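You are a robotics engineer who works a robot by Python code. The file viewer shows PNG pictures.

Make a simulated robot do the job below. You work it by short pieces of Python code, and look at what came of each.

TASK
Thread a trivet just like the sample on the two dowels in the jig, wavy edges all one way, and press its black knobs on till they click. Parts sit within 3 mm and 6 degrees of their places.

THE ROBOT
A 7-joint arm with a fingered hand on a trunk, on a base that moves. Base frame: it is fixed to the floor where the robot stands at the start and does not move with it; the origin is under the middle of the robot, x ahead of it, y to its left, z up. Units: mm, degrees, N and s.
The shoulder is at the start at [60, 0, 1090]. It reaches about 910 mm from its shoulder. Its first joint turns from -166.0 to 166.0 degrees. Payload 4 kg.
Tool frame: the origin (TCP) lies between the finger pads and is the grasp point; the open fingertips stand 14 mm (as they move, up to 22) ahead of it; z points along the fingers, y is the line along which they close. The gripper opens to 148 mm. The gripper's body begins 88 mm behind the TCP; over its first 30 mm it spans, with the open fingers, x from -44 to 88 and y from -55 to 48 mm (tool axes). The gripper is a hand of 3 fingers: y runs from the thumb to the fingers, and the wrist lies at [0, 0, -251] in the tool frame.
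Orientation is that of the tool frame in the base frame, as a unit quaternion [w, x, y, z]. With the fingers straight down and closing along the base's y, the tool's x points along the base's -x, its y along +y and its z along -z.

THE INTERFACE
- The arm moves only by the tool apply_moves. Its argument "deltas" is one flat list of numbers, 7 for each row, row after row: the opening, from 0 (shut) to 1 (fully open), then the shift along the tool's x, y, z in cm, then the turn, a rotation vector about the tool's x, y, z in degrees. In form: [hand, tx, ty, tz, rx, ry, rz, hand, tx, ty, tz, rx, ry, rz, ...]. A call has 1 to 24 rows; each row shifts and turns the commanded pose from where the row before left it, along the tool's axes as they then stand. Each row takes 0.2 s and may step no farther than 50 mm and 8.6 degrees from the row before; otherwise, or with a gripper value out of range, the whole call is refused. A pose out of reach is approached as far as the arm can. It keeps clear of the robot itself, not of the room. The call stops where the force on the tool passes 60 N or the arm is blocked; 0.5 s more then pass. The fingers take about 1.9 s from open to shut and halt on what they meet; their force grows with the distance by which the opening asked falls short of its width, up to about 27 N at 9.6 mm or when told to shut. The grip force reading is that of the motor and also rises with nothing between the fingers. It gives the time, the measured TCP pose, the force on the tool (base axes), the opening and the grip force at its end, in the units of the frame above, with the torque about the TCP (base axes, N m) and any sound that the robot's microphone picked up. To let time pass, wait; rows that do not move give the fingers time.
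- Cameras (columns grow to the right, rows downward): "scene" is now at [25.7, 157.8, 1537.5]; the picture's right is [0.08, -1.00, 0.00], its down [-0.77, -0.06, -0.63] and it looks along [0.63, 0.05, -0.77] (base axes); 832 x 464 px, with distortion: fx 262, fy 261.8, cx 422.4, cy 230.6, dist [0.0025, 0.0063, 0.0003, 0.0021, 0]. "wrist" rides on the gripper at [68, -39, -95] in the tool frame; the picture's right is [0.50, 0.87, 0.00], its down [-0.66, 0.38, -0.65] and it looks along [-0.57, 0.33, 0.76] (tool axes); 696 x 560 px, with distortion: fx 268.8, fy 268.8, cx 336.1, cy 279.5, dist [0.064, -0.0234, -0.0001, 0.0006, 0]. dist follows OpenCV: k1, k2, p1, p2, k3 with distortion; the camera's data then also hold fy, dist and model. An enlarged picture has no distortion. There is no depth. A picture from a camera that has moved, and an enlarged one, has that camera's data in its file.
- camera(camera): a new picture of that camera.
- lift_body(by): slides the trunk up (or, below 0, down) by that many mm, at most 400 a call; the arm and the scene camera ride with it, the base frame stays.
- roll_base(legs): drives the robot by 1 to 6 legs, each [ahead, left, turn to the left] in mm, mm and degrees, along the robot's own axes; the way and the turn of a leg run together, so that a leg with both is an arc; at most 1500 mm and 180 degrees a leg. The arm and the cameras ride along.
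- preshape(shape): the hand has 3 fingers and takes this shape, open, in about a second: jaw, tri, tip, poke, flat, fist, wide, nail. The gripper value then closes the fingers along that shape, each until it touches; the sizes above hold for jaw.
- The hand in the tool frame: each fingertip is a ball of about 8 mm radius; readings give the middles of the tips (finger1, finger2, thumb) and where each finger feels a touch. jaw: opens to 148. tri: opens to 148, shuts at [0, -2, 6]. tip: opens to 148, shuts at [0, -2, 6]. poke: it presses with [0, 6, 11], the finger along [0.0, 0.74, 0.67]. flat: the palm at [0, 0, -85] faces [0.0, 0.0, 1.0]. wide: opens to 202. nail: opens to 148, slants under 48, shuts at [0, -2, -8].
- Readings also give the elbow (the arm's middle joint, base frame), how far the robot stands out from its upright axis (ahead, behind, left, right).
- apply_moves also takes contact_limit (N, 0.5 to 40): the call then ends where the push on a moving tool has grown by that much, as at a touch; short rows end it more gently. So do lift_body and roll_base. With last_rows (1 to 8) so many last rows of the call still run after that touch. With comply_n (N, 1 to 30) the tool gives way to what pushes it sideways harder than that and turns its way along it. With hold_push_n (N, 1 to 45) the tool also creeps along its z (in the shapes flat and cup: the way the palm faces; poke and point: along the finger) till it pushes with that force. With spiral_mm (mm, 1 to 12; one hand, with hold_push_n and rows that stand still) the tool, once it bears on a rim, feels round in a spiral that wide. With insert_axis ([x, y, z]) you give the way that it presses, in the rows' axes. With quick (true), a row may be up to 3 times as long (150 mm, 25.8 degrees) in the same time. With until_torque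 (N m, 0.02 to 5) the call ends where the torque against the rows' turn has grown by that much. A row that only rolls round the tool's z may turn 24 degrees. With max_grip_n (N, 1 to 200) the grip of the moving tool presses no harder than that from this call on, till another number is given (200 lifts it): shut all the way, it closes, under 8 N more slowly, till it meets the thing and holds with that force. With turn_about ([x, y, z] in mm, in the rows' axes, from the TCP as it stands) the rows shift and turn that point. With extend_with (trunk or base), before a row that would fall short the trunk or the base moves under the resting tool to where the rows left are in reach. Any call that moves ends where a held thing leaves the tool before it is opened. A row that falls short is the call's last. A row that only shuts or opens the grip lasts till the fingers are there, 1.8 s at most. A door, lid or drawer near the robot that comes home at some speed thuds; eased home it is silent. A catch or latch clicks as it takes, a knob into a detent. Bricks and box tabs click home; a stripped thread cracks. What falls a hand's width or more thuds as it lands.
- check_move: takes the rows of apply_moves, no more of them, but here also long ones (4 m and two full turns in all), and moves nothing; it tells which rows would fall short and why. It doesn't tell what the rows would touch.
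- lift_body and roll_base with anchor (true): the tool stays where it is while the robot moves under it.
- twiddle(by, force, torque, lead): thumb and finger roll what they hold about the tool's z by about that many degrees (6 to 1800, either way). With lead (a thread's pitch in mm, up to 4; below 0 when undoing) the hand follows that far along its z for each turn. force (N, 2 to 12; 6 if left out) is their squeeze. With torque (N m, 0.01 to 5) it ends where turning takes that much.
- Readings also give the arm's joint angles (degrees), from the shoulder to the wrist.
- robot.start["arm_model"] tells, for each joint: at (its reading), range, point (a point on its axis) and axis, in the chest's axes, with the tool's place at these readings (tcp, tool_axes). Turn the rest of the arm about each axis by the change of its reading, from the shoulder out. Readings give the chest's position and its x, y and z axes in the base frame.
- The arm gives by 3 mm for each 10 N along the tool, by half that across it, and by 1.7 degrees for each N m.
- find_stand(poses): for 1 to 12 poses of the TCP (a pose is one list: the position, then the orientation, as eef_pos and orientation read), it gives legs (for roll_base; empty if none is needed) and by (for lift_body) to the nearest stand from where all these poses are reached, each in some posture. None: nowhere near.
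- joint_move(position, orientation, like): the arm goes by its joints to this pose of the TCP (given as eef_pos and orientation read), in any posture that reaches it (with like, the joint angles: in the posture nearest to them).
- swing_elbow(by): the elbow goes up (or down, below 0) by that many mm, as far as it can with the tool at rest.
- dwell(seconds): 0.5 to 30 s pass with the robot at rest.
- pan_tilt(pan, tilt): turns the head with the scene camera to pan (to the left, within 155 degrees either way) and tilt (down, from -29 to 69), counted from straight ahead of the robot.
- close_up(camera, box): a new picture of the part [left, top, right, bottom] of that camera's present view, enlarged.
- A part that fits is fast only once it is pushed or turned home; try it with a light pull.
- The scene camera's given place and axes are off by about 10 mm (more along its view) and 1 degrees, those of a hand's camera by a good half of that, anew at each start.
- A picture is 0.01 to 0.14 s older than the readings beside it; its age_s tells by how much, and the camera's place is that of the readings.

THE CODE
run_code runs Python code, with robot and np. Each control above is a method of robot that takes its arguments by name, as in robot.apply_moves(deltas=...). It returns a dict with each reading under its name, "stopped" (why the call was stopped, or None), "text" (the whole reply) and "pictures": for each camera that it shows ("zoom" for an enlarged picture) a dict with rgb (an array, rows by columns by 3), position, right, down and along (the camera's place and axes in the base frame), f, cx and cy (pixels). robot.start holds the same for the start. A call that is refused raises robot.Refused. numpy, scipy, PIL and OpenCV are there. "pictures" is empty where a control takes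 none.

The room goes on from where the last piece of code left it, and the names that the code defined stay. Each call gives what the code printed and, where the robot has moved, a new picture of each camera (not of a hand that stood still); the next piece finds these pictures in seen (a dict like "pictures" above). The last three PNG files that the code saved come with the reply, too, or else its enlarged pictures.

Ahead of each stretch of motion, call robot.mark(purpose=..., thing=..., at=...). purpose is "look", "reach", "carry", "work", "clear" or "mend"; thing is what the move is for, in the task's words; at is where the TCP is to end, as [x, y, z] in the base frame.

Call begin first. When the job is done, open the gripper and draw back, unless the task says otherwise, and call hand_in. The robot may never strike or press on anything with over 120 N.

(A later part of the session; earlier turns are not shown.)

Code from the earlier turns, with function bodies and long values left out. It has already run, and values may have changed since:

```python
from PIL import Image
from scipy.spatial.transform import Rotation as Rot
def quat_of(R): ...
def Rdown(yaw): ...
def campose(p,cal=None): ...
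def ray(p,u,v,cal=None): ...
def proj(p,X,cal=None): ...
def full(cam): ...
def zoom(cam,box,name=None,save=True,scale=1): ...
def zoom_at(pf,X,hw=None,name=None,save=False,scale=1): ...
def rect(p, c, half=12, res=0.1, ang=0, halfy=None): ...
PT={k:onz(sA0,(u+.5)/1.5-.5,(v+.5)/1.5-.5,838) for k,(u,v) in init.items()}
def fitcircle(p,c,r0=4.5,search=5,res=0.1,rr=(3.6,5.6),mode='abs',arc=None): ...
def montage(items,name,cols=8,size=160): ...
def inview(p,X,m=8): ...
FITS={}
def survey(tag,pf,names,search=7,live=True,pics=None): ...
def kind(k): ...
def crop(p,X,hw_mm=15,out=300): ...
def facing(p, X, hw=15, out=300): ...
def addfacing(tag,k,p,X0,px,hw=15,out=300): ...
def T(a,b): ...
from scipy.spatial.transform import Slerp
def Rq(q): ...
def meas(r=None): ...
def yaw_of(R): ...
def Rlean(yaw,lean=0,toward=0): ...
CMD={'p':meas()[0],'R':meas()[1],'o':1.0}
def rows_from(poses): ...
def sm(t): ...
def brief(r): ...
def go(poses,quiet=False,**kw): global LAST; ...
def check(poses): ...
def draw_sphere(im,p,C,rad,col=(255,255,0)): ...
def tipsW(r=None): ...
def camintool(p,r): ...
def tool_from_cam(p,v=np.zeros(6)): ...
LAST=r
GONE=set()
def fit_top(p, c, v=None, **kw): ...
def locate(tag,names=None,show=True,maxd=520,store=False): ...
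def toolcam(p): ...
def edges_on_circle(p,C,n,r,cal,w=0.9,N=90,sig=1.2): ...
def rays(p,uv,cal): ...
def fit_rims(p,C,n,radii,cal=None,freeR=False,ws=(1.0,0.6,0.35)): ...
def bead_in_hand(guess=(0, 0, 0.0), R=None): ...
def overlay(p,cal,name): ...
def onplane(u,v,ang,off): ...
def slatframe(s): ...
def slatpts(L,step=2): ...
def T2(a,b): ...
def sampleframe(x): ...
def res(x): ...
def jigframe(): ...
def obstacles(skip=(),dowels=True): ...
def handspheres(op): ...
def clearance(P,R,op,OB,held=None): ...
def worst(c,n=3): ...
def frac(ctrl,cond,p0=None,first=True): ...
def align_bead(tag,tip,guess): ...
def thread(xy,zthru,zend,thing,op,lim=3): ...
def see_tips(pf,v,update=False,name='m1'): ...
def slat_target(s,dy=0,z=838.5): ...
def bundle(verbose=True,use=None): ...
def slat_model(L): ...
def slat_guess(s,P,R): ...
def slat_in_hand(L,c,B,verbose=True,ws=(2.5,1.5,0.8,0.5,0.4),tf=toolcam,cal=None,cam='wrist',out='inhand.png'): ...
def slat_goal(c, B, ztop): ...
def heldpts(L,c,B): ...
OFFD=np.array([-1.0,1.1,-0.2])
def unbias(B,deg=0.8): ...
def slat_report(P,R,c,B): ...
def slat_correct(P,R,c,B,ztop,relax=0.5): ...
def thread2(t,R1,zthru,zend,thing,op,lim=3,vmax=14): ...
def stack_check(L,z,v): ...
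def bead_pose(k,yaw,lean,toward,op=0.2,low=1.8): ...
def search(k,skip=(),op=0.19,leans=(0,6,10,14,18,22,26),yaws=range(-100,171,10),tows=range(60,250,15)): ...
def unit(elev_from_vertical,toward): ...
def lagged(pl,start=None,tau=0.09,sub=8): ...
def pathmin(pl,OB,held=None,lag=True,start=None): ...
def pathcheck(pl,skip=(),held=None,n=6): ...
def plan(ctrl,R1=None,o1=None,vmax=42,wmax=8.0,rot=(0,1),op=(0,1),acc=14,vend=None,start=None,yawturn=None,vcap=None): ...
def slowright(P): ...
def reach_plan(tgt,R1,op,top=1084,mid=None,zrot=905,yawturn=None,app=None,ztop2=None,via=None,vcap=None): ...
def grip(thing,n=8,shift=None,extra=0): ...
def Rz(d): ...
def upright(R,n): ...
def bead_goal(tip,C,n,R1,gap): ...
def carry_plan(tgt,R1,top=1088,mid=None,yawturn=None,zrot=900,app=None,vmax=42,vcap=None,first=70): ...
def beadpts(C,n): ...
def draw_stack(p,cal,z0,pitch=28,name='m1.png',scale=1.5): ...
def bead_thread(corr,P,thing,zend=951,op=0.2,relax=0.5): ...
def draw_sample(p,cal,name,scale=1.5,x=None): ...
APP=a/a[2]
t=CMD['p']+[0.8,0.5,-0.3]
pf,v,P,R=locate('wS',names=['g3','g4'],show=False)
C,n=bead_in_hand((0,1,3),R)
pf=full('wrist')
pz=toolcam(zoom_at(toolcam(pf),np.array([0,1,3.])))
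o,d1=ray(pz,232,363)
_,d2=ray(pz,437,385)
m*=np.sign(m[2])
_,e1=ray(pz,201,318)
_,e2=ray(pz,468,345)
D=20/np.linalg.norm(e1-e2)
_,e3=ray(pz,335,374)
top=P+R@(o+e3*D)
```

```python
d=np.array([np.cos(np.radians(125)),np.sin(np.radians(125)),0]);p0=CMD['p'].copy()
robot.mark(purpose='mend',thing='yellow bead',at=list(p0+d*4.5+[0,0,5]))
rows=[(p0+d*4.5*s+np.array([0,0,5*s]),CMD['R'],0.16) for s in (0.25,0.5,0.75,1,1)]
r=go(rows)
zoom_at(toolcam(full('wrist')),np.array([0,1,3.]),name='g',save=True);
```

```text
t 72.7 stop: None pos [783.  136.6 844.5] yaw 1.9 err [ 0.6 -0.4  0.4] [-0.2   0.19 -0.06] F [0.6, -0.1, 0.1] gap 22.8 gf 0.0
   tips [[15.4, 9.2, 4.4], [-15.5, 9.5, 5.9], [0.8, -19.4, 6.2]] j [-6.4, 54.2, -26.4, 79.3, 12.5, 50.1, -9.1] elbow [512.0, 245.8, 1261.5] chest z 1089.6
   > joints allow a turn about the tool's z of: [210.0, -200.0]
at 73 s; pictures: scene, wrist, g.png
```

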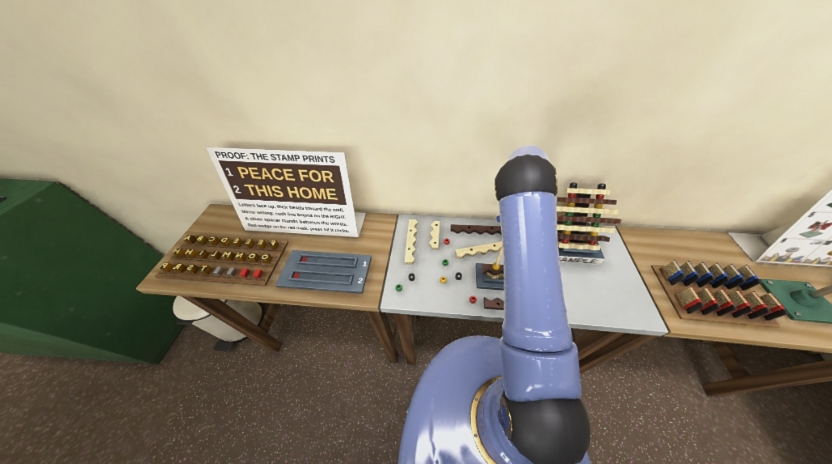

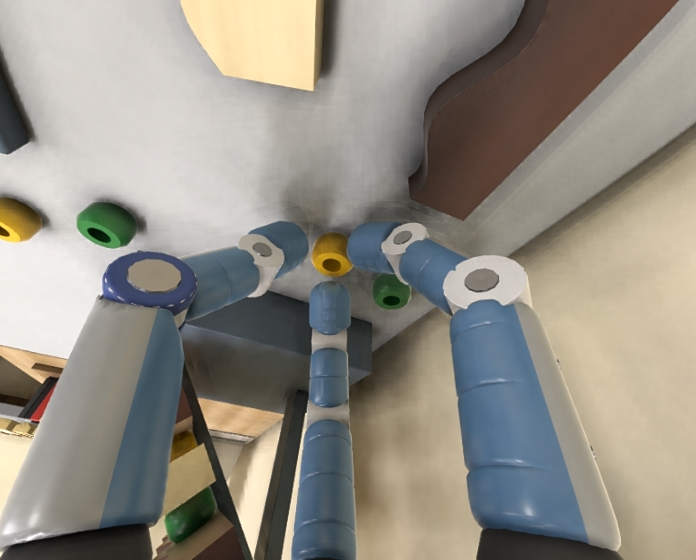

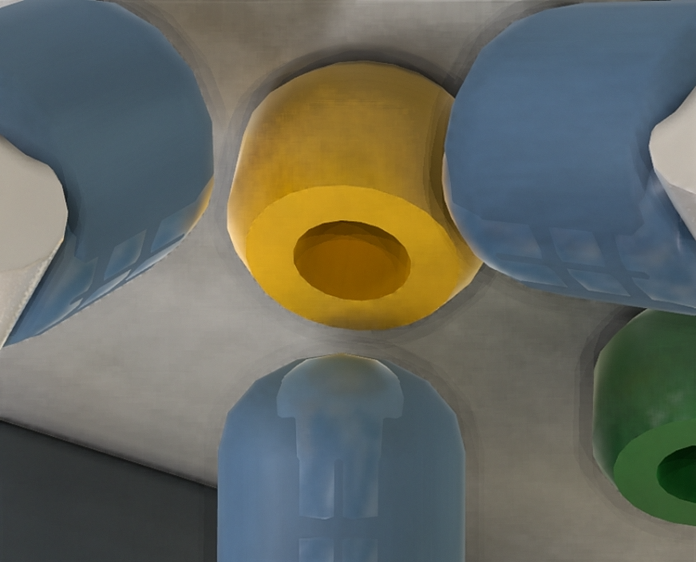

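```python
pf,v,P,R=locate('wT',names=['g3','g4','y2'],show=False)
g=P+R@[0,0,6.];g[2]=836.5
p=zoom_at(pf,g);f=fit_top(p,g,v,search=7,rr=(4.4,4.8));print(f['P'],f['r'],f['n']);Image.fromarray(f['vis']).save('g.png')
for k in [k for k in FITS if k[1]=='y3']:pass
OLD_y3=PT['y3'].copy();PT['y3']=f['P']
def handspheres(op):
    r=8+74*op;S=[]
    for nm,a in (('f1',30),('f2',150),('th',270)):
        er=np.array([np.cos(np.radians(a)),np.sin(np.radians(a)),0]);ez=np.array([0,0,1.])
        ch=[(r,6,8.5),(np.interp(r,[8,26,82],[28,43,78]),-13,11),(np.interp(r,[8,26,82],[43,53,66]),-46,13),(41,-85,13)]
        for A,B in zip(ch[:-1],ch[1:]):
            for s in np.linspace(0,1,5):
                q=np.array(A)*(1-s)+np.array(B)*s;S.append((nm,*(er*q[0]+ez*q[1]),q[2]))
    S+=[('cam',72,-41.5,-100,19),('cam',55,-32,-106,12)]
    S+=[('wrist',0,0,z,rr_) for z,rr_ in((-150,38),(-175,38),(-200,42),(-225,48),(-251,55))]
    return [s[0] for s in S],np.array([s[1:] for s in S],float)
OB=obstacles(['y3']);res_=[]
for yaw in (-10,-5,0,5,10,15):
  for lean in (6,7,8,9,10):
    for tw in (80,90,100,110,120):
      P1,R1,h=bead_pose('y3',yaw,lean,tw,0.185,low=0.3);c=clearance(P1,R1,0.185,OB);res_.append((round(min(c.values()),1),yaw,lean,tw,worst(c,3),h.round(1).tolist()))
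for lean in (6,7,8,9,10):
    for x in sorted([x for x in res_ if x[2]==lean],key=lambda x:-x[0])[:2]:print(x)
```

```text
wT n 2 res {'g3': 0.02, 'g4': 0.03} v [ 0.27  0.79 -0.04 -0.02  0.01  0.08]
   vision tcp [782.99 135.26 844.74] yaw 1.98 tilt [  0.19 -11.34] cmd-vis [-0.55  1.78 -0.62] read-vis [ 0.01  1.34 -0.24]
[785.68768995 131.53101596 836.5       ] 4.635339520623822 72
(np.float64(-1.2), 0, 6, 90, [('palm-sample', -1.2), ('fing-box', 5.8), ('fing-sample', 7.1)], [8.3, 12.2, 10.3])
(np.float64(-1.3), 0, 6, 100, [('palm-sample', -1.3), ('fing-sample', 5.9), ('fing-box', 5.9)], [8.3, 12.2, 9.6])
(np.float64(0.5), 0, 7, 90, [('palm-sample', 0.5), ('fing-box', 6.5), ('fing-dFar', 6.9)], [8.3, 12.9, 10.6])
(np.float64(0.4), 0, 7, 100, [('palm-sample', 0.4), ('fing-sample', 5.7), ('fing-box', 6.6)], [8.3, 12.8, 9.9])
(np.float64(2.1), 0, 8, 90, [('palm-sample', 2.1), ('fing-dFar', 6.5), ('fing-box', 7.1)], [8.3, 13.5, 10.9])
(np.float64(1.9), 0, 8, 80, [('palm-sample', 1.9), ('fing-dFar', 6.5), ('fing-box', 6.8)], [8.3, 13.4, 11.7])
(np.float64(3.8), 0, 9, 90, [('palm-sample', 3.8), ('fing-dFar', 6.1), ('fing-box', 7.9)], [8.3, 14.2, 11.2])
(np.float64(3.6), 0, 9, 100, [('palm-sample', 3.6), ('fing-sample', 6.1), ('fing-dFar', 6.3)], [8.3, 14.1, 10.3])
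(np.float64(5.4), 0, 10, 90, [('palm-sample', 5.4), ('fing-dFar', 5.8), ('fing-sample', 8.5)], [8.3, 14.8, 11.6])
(np.float64(5.2), 0, 10, 100, [('palm-sample', 5.2), ('fing-dFar', 5.9), ('fing-sample', 6.5)], [8.3, 14.7, 10.5])
at 73 s; pictures: g.png
```

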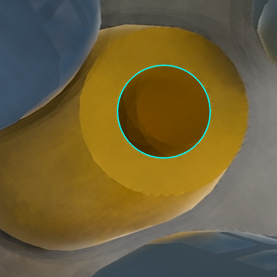

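```python
P1,R1,h=bead_pose('y3',0,8.5,90,0.185,low=0.3);off=np.array([-0.6,1.8,-0.7])
robot.mark(purpose='mend',thing='yellow bead',at=list(P1))
t=P1+off;p0=CMD['p'].copy();sl_=Slerp([0,1],Rot.from_matrix([CMD['R'],R1]))
rows=[]
for s,sz in ((0.4,0.05),(0.8,0.2),(1,0.45),(1,0.7),(1,0.9),(1,1)):
    q=p0+(t-p0)*[s,s,sz];rows.append((q,sl_(s).as_matrix(),0.19))
r=go(rows,contact_limit=2.5)
pf,v,P,R=locate('wU',names=['g3','g4'],show=False)
print('tcp - wanted',(P-P1).round(2),'tips over table',[round((P+R@np.array(t_))[2]-822.5,1) for t_ in r['fingertips']],r['moment'])
```

```text
t 74.1 stop: None pos [786.  132.6 838.2] yaw 0.2 err [ 0.9 -1.6 -0.6] [-0.42  0.01  0.16] F [-0.7, 0.4, 0.2] gap 28.5 gf 0.0
   tips [[19.1, 10.6, 5.0], [-18.4, 10.8, 5.2], [0.7, -21.7, 6.2]] j [-3.7, 54.8, -24.8, 78.1, 14.6, 50.5, -9.9] elbow [516.2, 237.6, 1257.0] chest z 1089.6
   > joints allow a turn about the tool's z of: [210.0, -200.0]
wU n 2 res {'g3': 0.01, 'g4': 0.02} v [ 0.39  0.4   1.22 -0.01  0.02  0.05]
   vision tcp [785.9  132.51 839.38] yaw 0.06 tilt [-0.04 -8.64] cmd-vis [-0.82  1.71 -0.57] read-vis [ 0.1   0.09 -1.18]
tcp - wanted [ 0.22  0.09 -0.13] tips over table [np.float64(9.1), np.float64(14.5), np.float64(10.7)] [-0.01, 0.02, 0.02]
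at 74 s; pictures: scene, wrist, 537_zoom.png, 538_zoom.png
```

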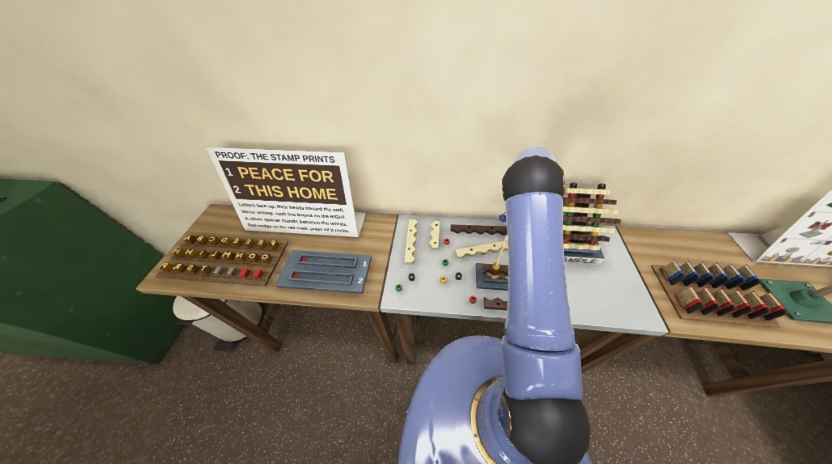

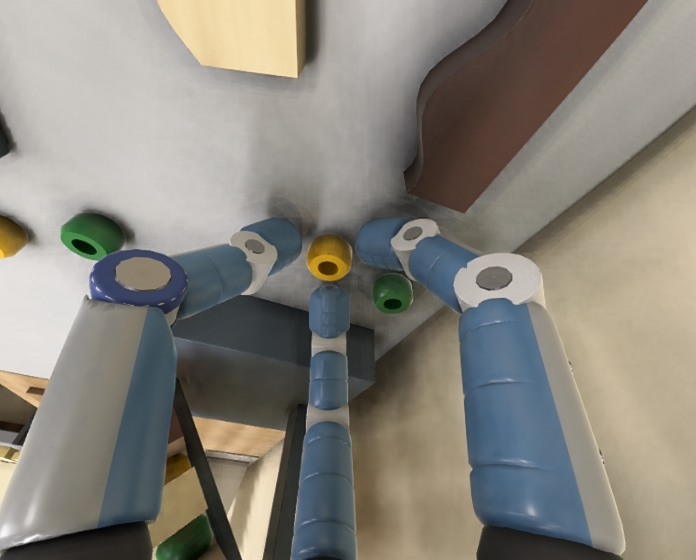

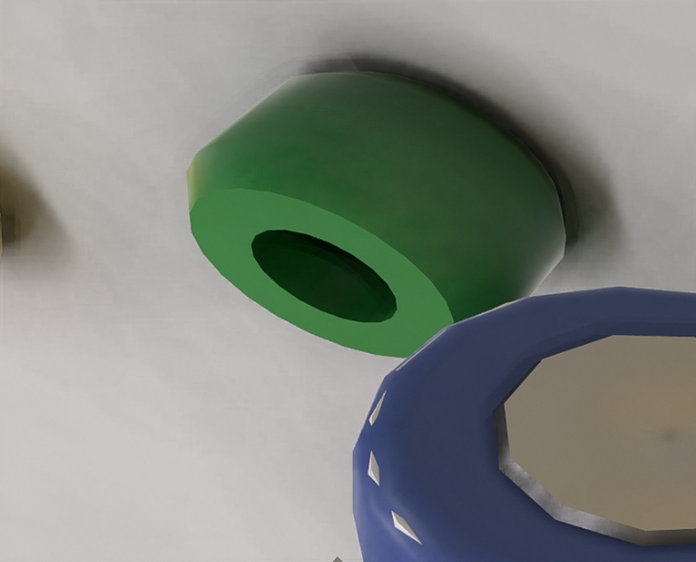

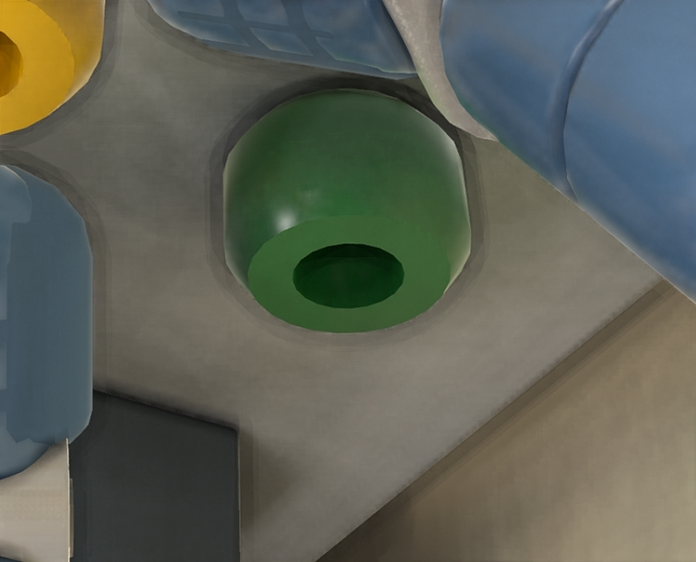

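```python
t=CMD['p']+[0,0,-1.3]
r=go([(t,CMD['R'],0.19)]*3+[(t,CMD['R'],0.0)]*2,max_grip_n=8)
C,n=bead_in_hand((0,1,2),CMD['R'])
```

```text
t 76.0 stop: None pos [785.3 133.5 837.4] yaw 0.2 err [ 0.2 -0.7 -0.1] [-0.42  0.01  0.16] F [-0.6, 0.2, -0.1] gap 17.1 gf 8.0
   tips [[13.8, 8.1, 4.8], [-14.0, 8.1, 4.2], [-0.4, -14.1, 4.8]] j [-3.7, 55.0, -24.7, 78.1, 14.6, 50.4, -9.9] elbow [513.2, 238.1, 1254.9] chest z 1089.5
   > mean force: [0.25, 0.28, 1.14]
   > touch: [[8.0, 5.9, 6.3], [-9.1, 5.3, 5.1], [-1.3, -8.9, 4.8]]
   > joints allow a turn about the tool's z of: [210.0, -200.0]
bead top in tool [-0.18  1.01  0.33] tilt [ 2.  -0.4 -0.3] med 0.023
at 76 s; pictures: scene, wrist, inhand.png
```

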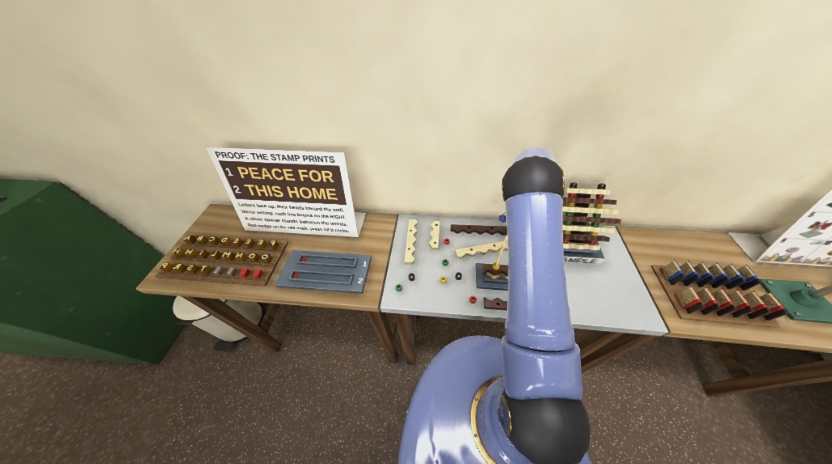

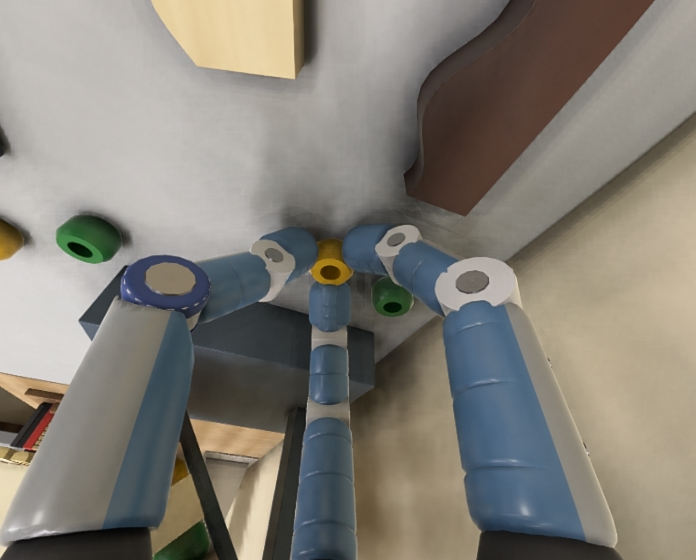

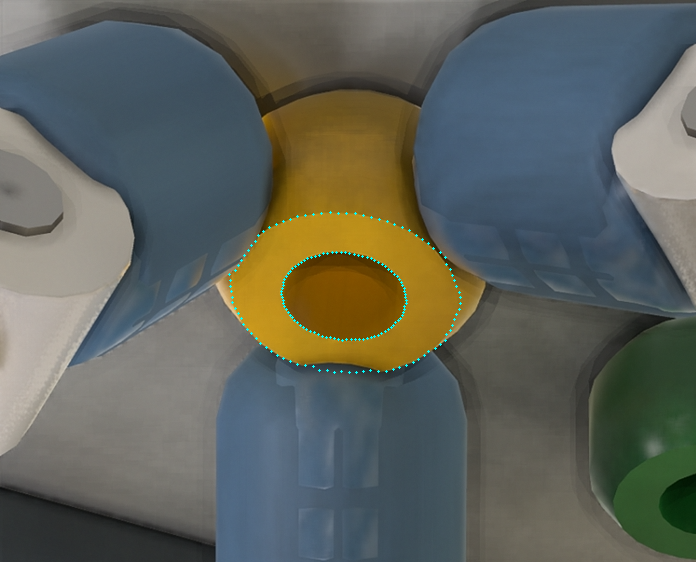

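```python
R1=Rz(20)@upright(CMD['R'],n);t=bead_goal('tipR',C,n,R1,16)+OFFD
pl=carry_plan(t,R1,app=APP,vcap=slowright,zrot=1000);b=pathcheck(pl,held=beadpts(C,n))
print(worst(clearance(np.r_[t[:2]-OFFD[:2],951],R1,0.2,obstacles()),4))
if min(x[0] for x in b.values())>2.5:
    robot.mark(purpose='carry',thing='yellow bead',at=[t[0],t[1],950])
    r=go(pl)
    corr,P,R,C,n=align_bead('wV','tipR',C)
```

```text
19 rows; clearance [('palm-sample', 4.3, '~z837'), ('fing-sample', 6.9, 'z845'), ('fing-dFar', 8.0, '~z837'), ('fing-box', 12.8, '~z837'), ('wall', 12.9, 'z989'), ('fing-g4', 14.2, '~z837')]
[('fing-dowel', 9.4), ('palm-dowel', 10.5), ('cam-dowel', 36.6), ('wrist-dowel', 37.7)]
t 80.3 stop: None pos [ 610.6  148.5 1054.3] yaw 19.9 err [-1.   0.1 -1.6] [-0.18  0.17 -0.13] F [0.2, 0.7, 0.2] gap 16.9 gf 8.0
   tips [[13.3, 7.9, 4.7], [-14.0, 8.1, 4.2], [-0.4, -14.1, 4.8]] j [-14.3, 7.2, -27.0, 110.9, -3.7, 60.8, -19.9] elbow [304.6, 191.8, 1420.9] chest z 1089.6
   > touch: [[8.3, 6.6, 6.6], [-10.3, 4.9, 4.7], [-1.6, -8.8, 4.8]]
   > joints allow a turn about the tool's z of: [260.0, -150.0]
wV n 6 res {'y2': 0.02, 'dFRb': 0.01, 'dFara': 0.01, 'dFarb': 0.01, 'lMida': 0.03, 'lMidb': 0.02} v [ 1.3   0.73  0.17 -0.03  0.05  0.02]
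   vision tcp [ 612.95  148.43 1055.35] yaw 19.90 tilt [ 1.63 -6.43] cmd-vis [-1.33 -0.    0.55] read-vis [-2.35  0.07 -1.05]
bead top in tool [-0.74  1.23  0.41] tilt [ 0.4  0.2 -0. ] med 0.025
tip seen [ 614.18  147.43 1025.79] r 2.20 n 72 map [ 613.64  147.46 1025.79]
corr [-0.17 -0.61 -0.  ] gap above tip 15.2
at 80 s; pictures: scene, wrist, inhand.png
```

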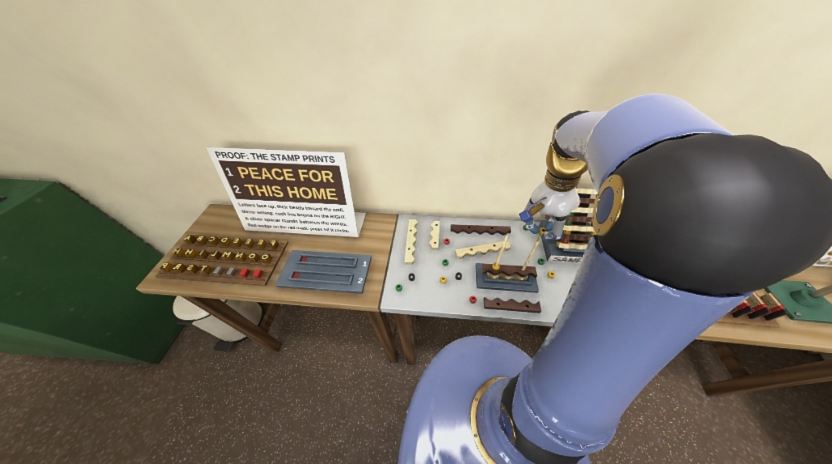

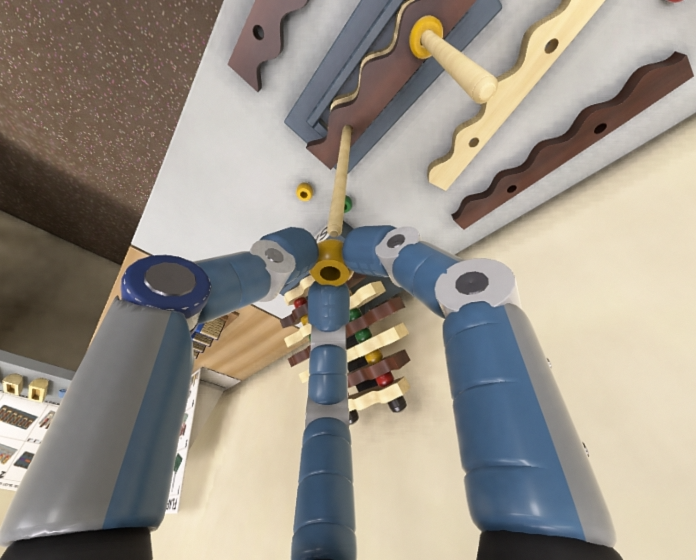

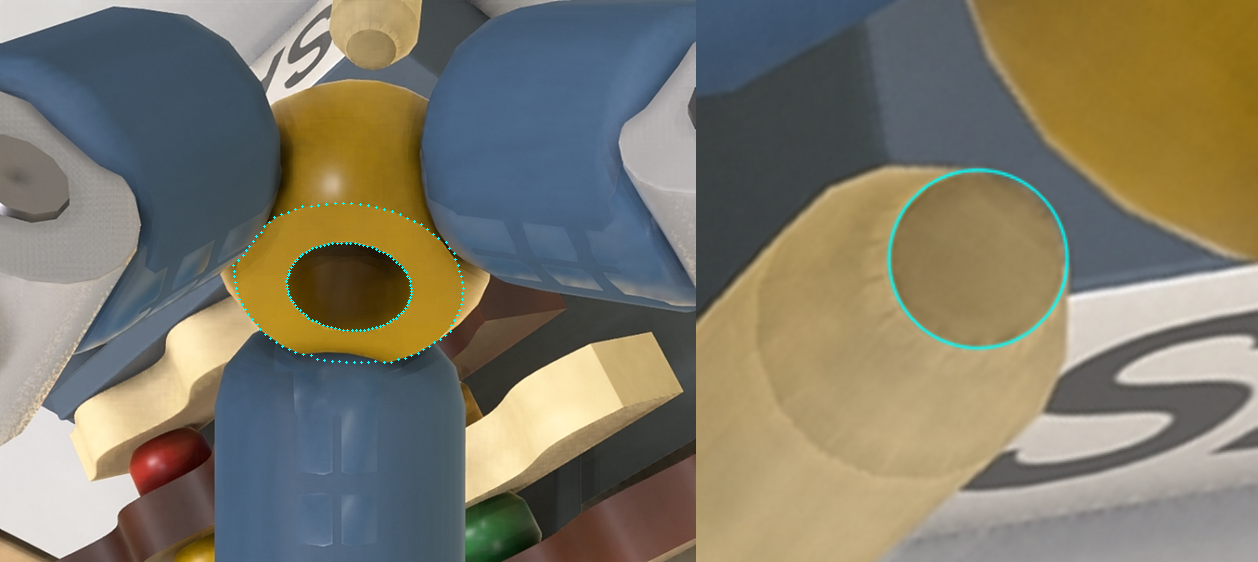

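```python
pf,v,P,R=locate('wV2',show=False);o=see_tips(pf,v)
ok=bead_thread(corr,P,'yellow bead',zend=950)
tgt,R1=slat_target('lMid',z=838.0)
pl=reach_plan(tgt,R1,0.42,zrot=1000)
b=pathcheck(pl,['lMid']);check(pl)
```

```text
wV2 n 6 res {'y2': 0.02, 'dFRb': 0.01, 'dFara': 0.01, 'dFarb': 0.01, 'lMida': 0.02, 'lMidb': 0.02} v [ 1.29  0.73  0.18 -0.03  0.05  0.02]
   vision tcp [ 612.94  148.42 1055.35] yaw 19.90 tilt [ 1.63 -6.43] cmd-vis [-1.33  0.    0.55] read-vis [-2.34  0.08 -1.05]
tipL seen-map [-0.12 -0.04  0.  ] r 2.41 n 68
tipR seen-map [ 0.53 -0.03  0.  ] r 2.20 n 72
through: F [0.0, 0.5, -0.5] z 1025.8
down: F [-0.2, -0.7, -0.1] pos [611.1, 147.2, 948.8] None
t 85.7 stop: None pos [611.7 147.7 948.7] yaw 19.9 err [ 0.1 -0.7 -1.3] [-0.18  0.17 -0.13] F [-0.2, 0.4, 0.4] gap 30.2 gf 0.0
   tips [[19.1, 10.9, 6.2], [-19.8, 11.1, 5.8], [0.0, -22.5, 4.3]] j [-13.8, 17.3, -28.0, 120.1, 2.4, 42.6, -24.0] elbow [356.1, 217.8, 1400.1] chest z 1089.3
   > mean force: [-0.16, 0.03, 0.09]
   > joints allow a turn about the tool's z of: [250.0, -160.0]
16 rows; clearance [('fing-dowel', 9.4, '~z989'), ('palm-dowel', 10.2, '~z950'), ('fing-jig', 11.2, 'z837'), ('fing-dFar', 20.3, 'z837'), ('fing-stack', 26.9, 'z837'), ('cam-dowel', 37.0, '~z950')]
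16 rows: every row is in reach
fingertips at the last pose, as now bent (base frame): [[700.0, 290.0, 832.0], [717.0, 255.0, 832.0], [679.0, 259.0, 833.0]]
at 86 s; pictures: scene, wrist, m1.png
```

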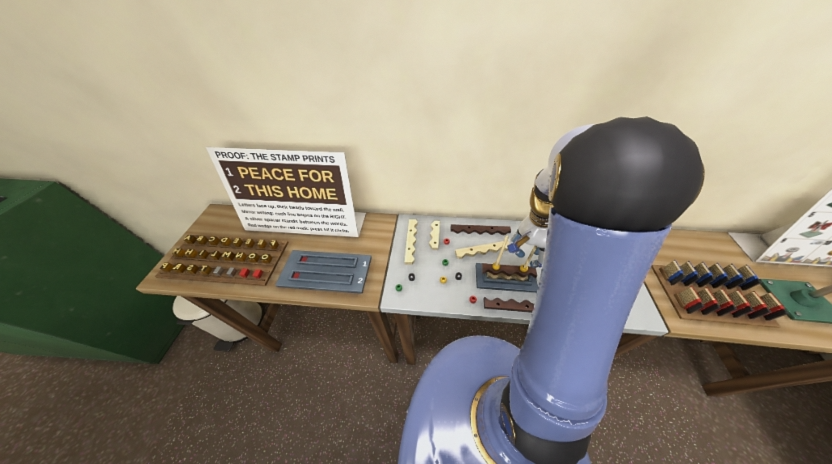

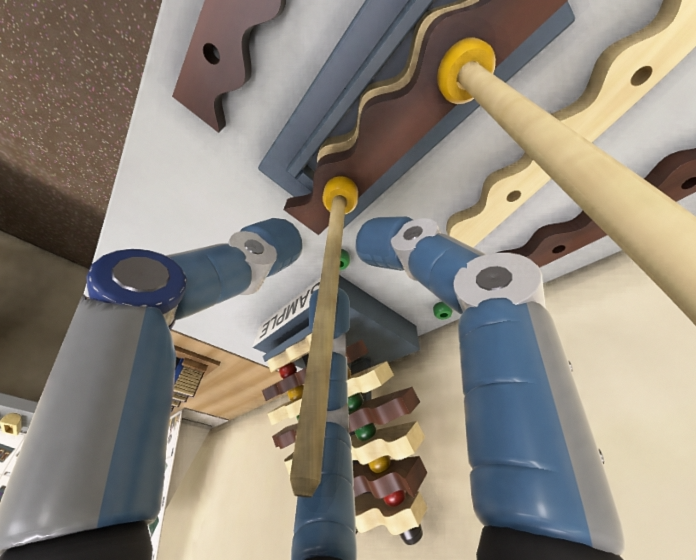

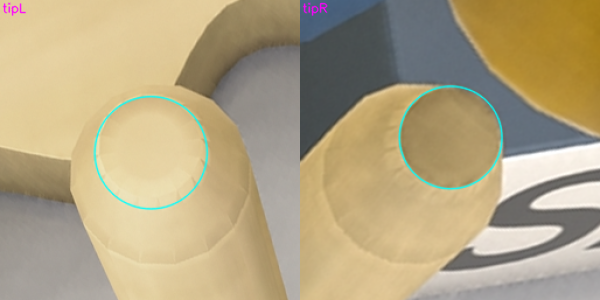

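```python
PT['tipR']=PT['tipR']+[0.3,0,0]
robot.mark(purpose='reach',thing='long light slat',at=list(tgt))
r=go(pl)
pf,v,P,R=locate('wW',store=True,show=False)
c0,B0=slat_guess('lMid',P,R);print(c0.round(2),B0[:,0].round(4),np.degrees(B0[:,2]*[1,1,0]).round(2))
c1,B1=slat_in_hand(185,c0,B0)
if abs(c0[0])<2.5 and abs(c0[1]+3.3)<2.5 and c0[2]<2.6:
    r=grip('long light slat',12,extra=2);GONE.update(['lMida','lMidb'])
    c1,B1=slat_in_hand(185,c1+[0,-1,-1],B1)
```

```text
t 89.2 stop: None pos [698.8 267.1 837.8] yaw 25.3 err [ 0.3 -1.7 -0.1] [-0.06 -0.1  -0.4 ] F [0.1, 0.5, 0.0] gap 62.7 gf 0.0
   tips [[34.7, 19.5, 6.1], [-34.5, 19.5, 6.1], [-0.3, -38.5, 5.7]] j [-12.5, 42.5, -16.5, 100.0, 17.4, 39.9, -28.0] elbow [462.5, 267.8, 1314.8] chest z 1089.5
   > joints allow a turn about the tool's z of: [230.0, -200.0]
wW n 4 res {'g4': 0.03, 'dFarb': 0.04, 'lMida': 0.02, 'lMidb': 0.0} v [ 0.43 -0.43 -0.19  0.03  0.01  0.03]
   vision tcp [699.27 267.35 837.98] yaw 25.44 tilt [0.   0.05] cmd-vis [-0.79  1.45 -0.08] read-vis [-0.47 -0.25 -0.18]
[ 0.87 -3.42  1.54] [ 1.e+00 -5.e-03  7.e-04] [ 0.04  0.02 -0.  ]
slat c [ 0.74 -3.45  1.75] along [ 1.     -0.0045  0.001 ] up [ 0.06  0.35 -0.  ] med 0.069 n [68, 71, 121, 109, 30]
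t 91.1 stop: None pos [698.7 267.1 838.1] yaw 25.3 err [ 0.2 -1.7  0.2] [-0.06 -0.1  -0.4 ] F [-0.4, 0.9, 0.8] gap 39.6 gf 12.3
   tips [[12.1, 11.0, 2.0], [-12.6, 11.1, 1.5], [0.6, -28.9, 4.9]] j [-12.5, 42.5, -16.5, 100.1, 17.4, 39.8, -28.0] elbow [461.9, 269.8, 1315.4] chest z 1089.5
   > mean force: [-0.25, -0.04, 0.13]
   > touch: [[12.6, 5.9, 3.3], [-12.9, 5.6, 3.2], [3.0, -24.9, 4.8]]
   > joints allow a turn about the tool's z of: [230.0, -200.0]
slat c [ 1.96 -5.28  0.67] along [0.9993 0.0379 0.0034] up [ 0.29 -2.57 -0.  ] med 0.073 n [68, 70, 103, 103, 30]
at 91 s; pictures: scene, wrist, inhand.png
```

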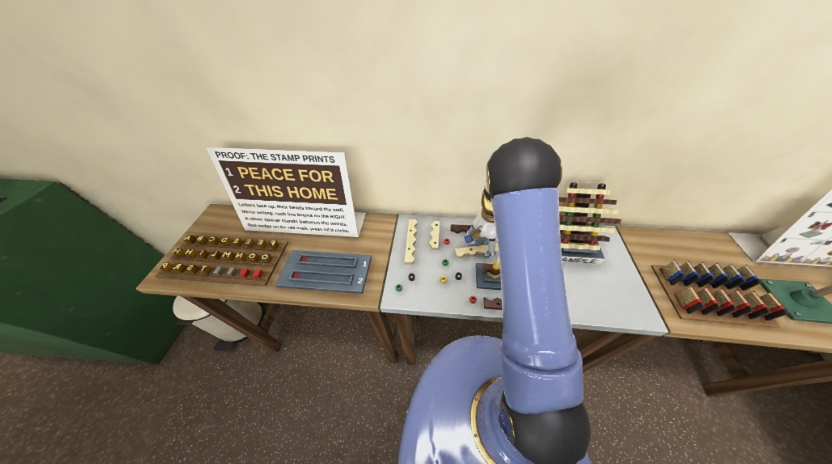

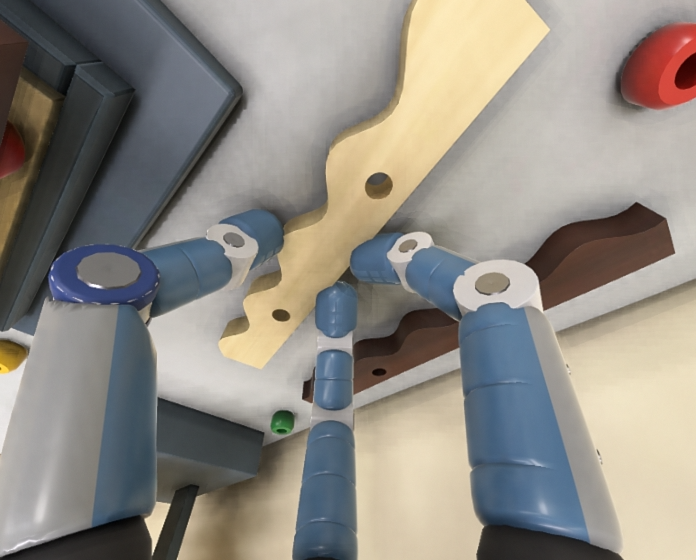

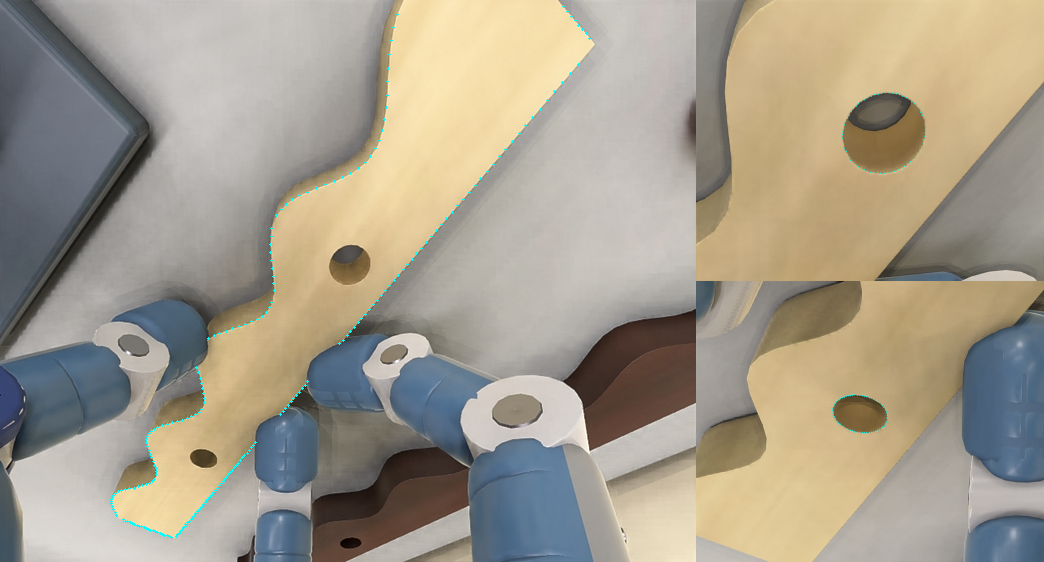

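```python
def slat_carry(L,c,B,thing,bias,mid=None,yawturn=None,zrot=900,minclear=5,app=None,top=1080):
    t,R1=slat_goal(c,unbias(B,bias),1025.8+14+7);t=t+OFFD;p0=CMD['p']
    pl=carry_plan(t,R1,top=top,mid=mid or (None if app is not None else [[p0[0],p0[1],top]]),vmax=36,yawturn=yawturn,zrot=zrot,app=app)
    b=pathcheck(pl,held=heldpts(L,c,B))
    if min(x[0] for x in b.values())<minclear:return None
    robot.mark(purpose='carry',thing=thing,at=[t[0],t[1],950])
    return go(pl)
r=slat_carry(185,c1,B1,'long light slat',0.35,zrot=950)
if r:
    pf,v,P,R=locate('wX',show=False)
    c1,B1=slat_in_hand(185,c1,B1);Bu=unbias(B1,0.35);slat_report(P,R,c1,Bu)
```

```text
15 rows; clearance [('held-dowel', 7.2, 'z1046'), ('fing-dowel', 20.4, 'z1046'), ('fing-jig', 24.5, '~z838'), ('held-jig', 30.4, '~z838'), ('fing-dFar', 33.6, '~z838'), ('fing-stack', 35.4, '~z838')]
t 94.6 stop: None pos [ 611.3  187.3 1048. ] yaw 11.9 err [-0.6  0.1  1. ] [-0.1   0.22  0.14] F [0.6, -0.3, -0.3] gap 38.2 gf 11.9
   tips [[17.6, 8.9, 3.8], [-13.7, 7.9, 2.6], [-0.7, -30.9, 6.3]] j [-15.8, 11.1, -28.2, 107.6, 5.2, 65.8, -15.4] elbow [324.3, 203.9, 1414.2] chest z 1089.1
   > touch: [[17.0, 3.8, 4.6], [-12.6, 2.5, 5.3], [2.0, -25.7, 5.8]]
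   > joints allow a turn about the tool's z of: [240.0, -160.0]
wX n 5 res {'r4': 0.03, 'dFRa': 0.03, 'dFRb': 0.03, 'dFara': 0.07, 'dFarb': 0.05} v [ 0.03  0.02 -0.7   0.01  0.01 -0.01]
   vision tcp [ 611.16  185.5  1047.16] yaw 11.81 tilt [-3.15 -0.27] cmd-vis [ 0.74  1.65 -0.17] read-vis [0.14 1.8  0.84]
slat c [ 3.33 -5.95 -0.71] along [0.9989 0.0458 0.    ] up [ 0.16 -3.44 -0.  ] med 0.194 n [54, 44, 12, 52, 21]
   tipL tip - hole bottom [ 2.2  -0.79 -8.53]
   tipR tip - hole bottom [ 2.73 -0.69 -8.25]
   slat tilt (x,y) [-0.59 -0.34]
at 95 s; pictures: scene, wrist, inhand.png
```

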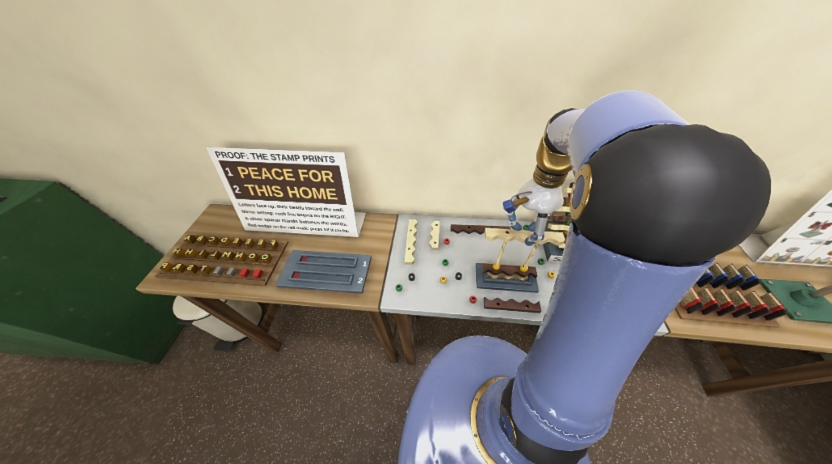

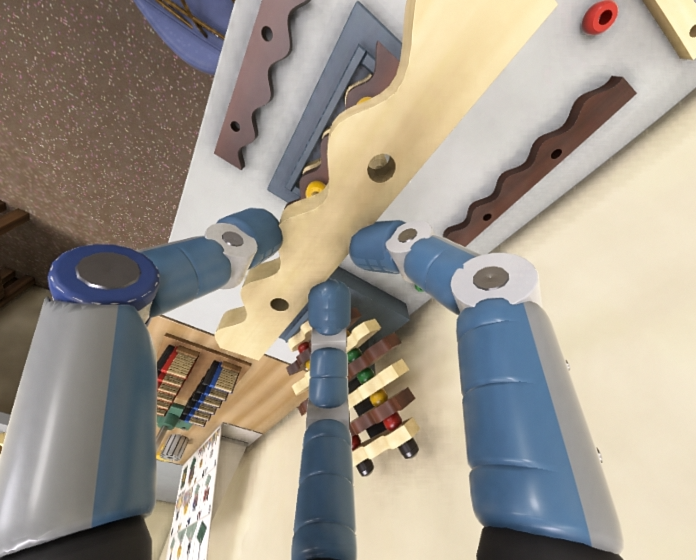

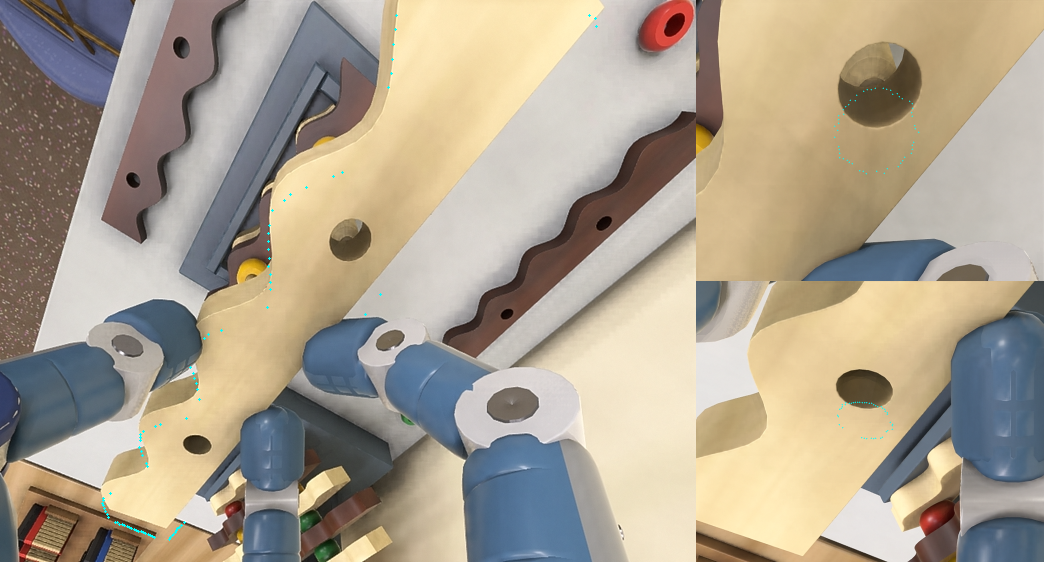

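```python
def slat_find(L,c,B,search=9):
    pf=toolcam(full('wrist'));H=[]
    for sx in(40,-40):
        g=c+B[:,0]*sx;p=toolcam(zoom_at(pf,g,hw=75));p2=dict(p);p2['position']=B.T@p['position']
        for k in('right','down','along'):p2[k]=B.T@p[k]
        f=fitcircle(p2,B.T@g,search=search,rr=(4.4,4.8),res=0.15);H.append(B@f['P'])
    e=H[0]-H[1];d=np.linalg.norm(e);e/=d;print('holes',H[0].round(1),H[1].round(1),round(d,1))
    return slat_in_hand(L,(H[0]+H[1])/2,np.stack([e,np.cross(B[:,2],e),B[:,2]],1),ws=(1.5,0.8,0.5,0.4))
c1,B1=slat_find(185,np.array([4,-7,0.7]),B1);Bu=unbias(B1,0.35);slat_report(P,R,c1,Bu)
zoom('scene',[470,195,570,270],'g',scale=1.3);
```

```text
holes [47.2 -6.6  0.8] [-31.3 -10.4   0.8] 78.7
slat c [ 6.86 -7.96  2.61] along [0.9987 0.0505 0.0037] up [ 0.25 -0.73 -0.  ] med 0.087 n [67, 71, 101, 98, 22]
   tipL tip - hole bottom [ 5.53 -3.68 -5.2 ]
   tipR tip - hole bottom [ 6.42 -3.52 -5.23]
   slat tilt (x,y) [2.05 0.3 ]
at 95 s; pictures: inhand.png, g.png
```

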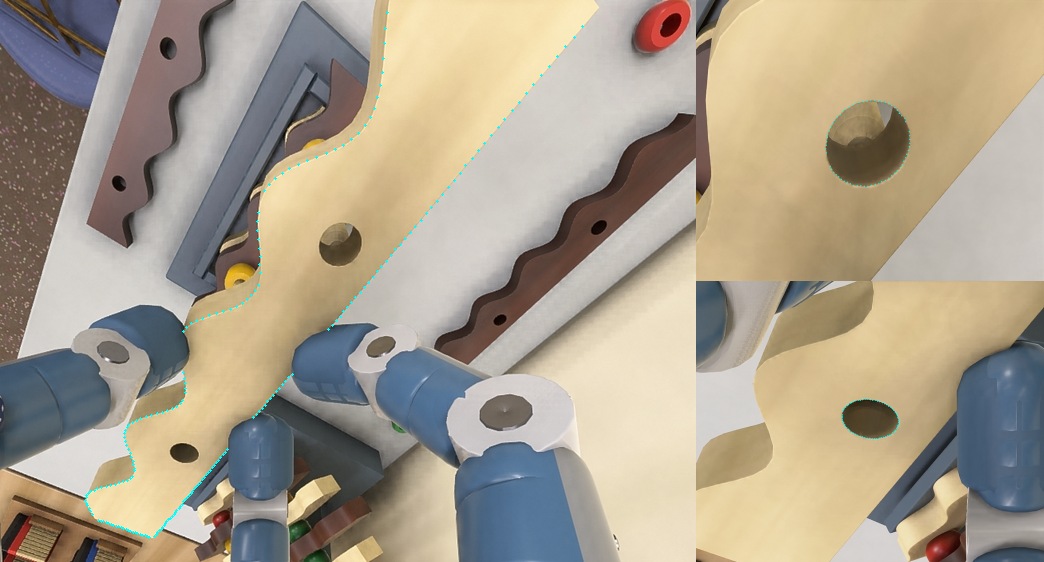

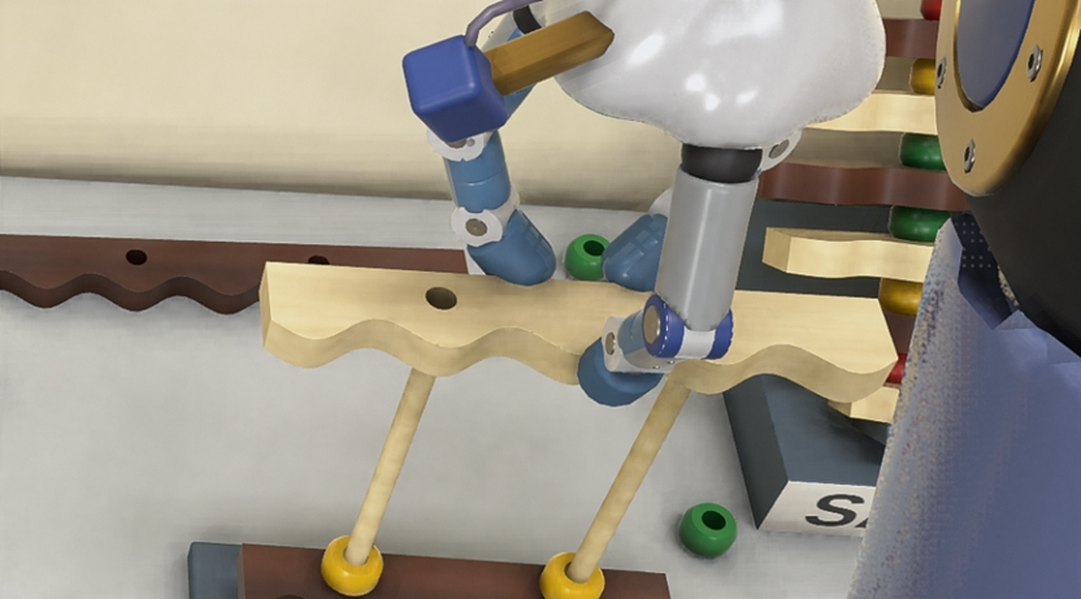

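```python
t,R1=slat_correct(P,R,c1,Bu,1025.8+14+3,relax=0.5)
r=go(plan([t],R1,vmax=5,acc=3))
pf,v,P,R=locate('wY',show=False)
c1,B1=slat_find(185,c1,B1,5);Bu=unbias(B1,0.35);slat_report(P,R,c1,Bu)
```

```text
t 95.4 stop: None pos [ 615.5  182.3 1044.1] yaw 12.2 err [-1.  -1.  -0.9] [ 0.12  0.37 -0.19] F [0.0, 0.6, -0.3] gap 38.2 gf 12.4
   tips [[17.6, 8.9, 3.8], [-13.7, 7.9, 2.6], [-0.7, -30.9, 6.3]] j [-15.3, 10.5, -28.3, 108.6, 5.6, 63.3, -16.8] elbow [317.7, 204.4, 1416.7] chest z 1089.1
   > touch: [[16.6, 4.4, 5.0], [-12.7, 2.1, 4.7], [1.4, -26.4, 5.8]]
   > joints allow a turn about the tool's z of: [240.0, -160.0]
wY n 4 res {'dFRa': 0.01, 'dFRb': 0.03, 'dFara': 0.02, 'dFarb': 0.02} v [ 0.49  0.3  -1.1   0.01  0.04 -0.01]
   vision tcp [ 615.93  181.73 1045.17] yaw 12.20 tilt [-1.19  0.23] cmd-vis [ 0.55  1.56 -0.13] read-vis [-0.43  0.57 -1.07]
holes [46.8 -5.9  2.8] [-33.1  -9.9   2.5] 80.0
slat c [ 6.73 -7.92  2.78] along [0.9987 0.0512 0.0048] up [ 0.31 -0.72 -0.  ] med 0.083 n [66, 71, 102, 98, 22]
   tipL tip - hole bottom [ 0.42  0.17 -2.86]
   tipR tip - hole bottom [ 0.81  0.25 -2.7 ]
   slat tilt (x,y) [ 0.08 -0.15]
at 95 s; pictures: scene, wrist, inhand.png
```

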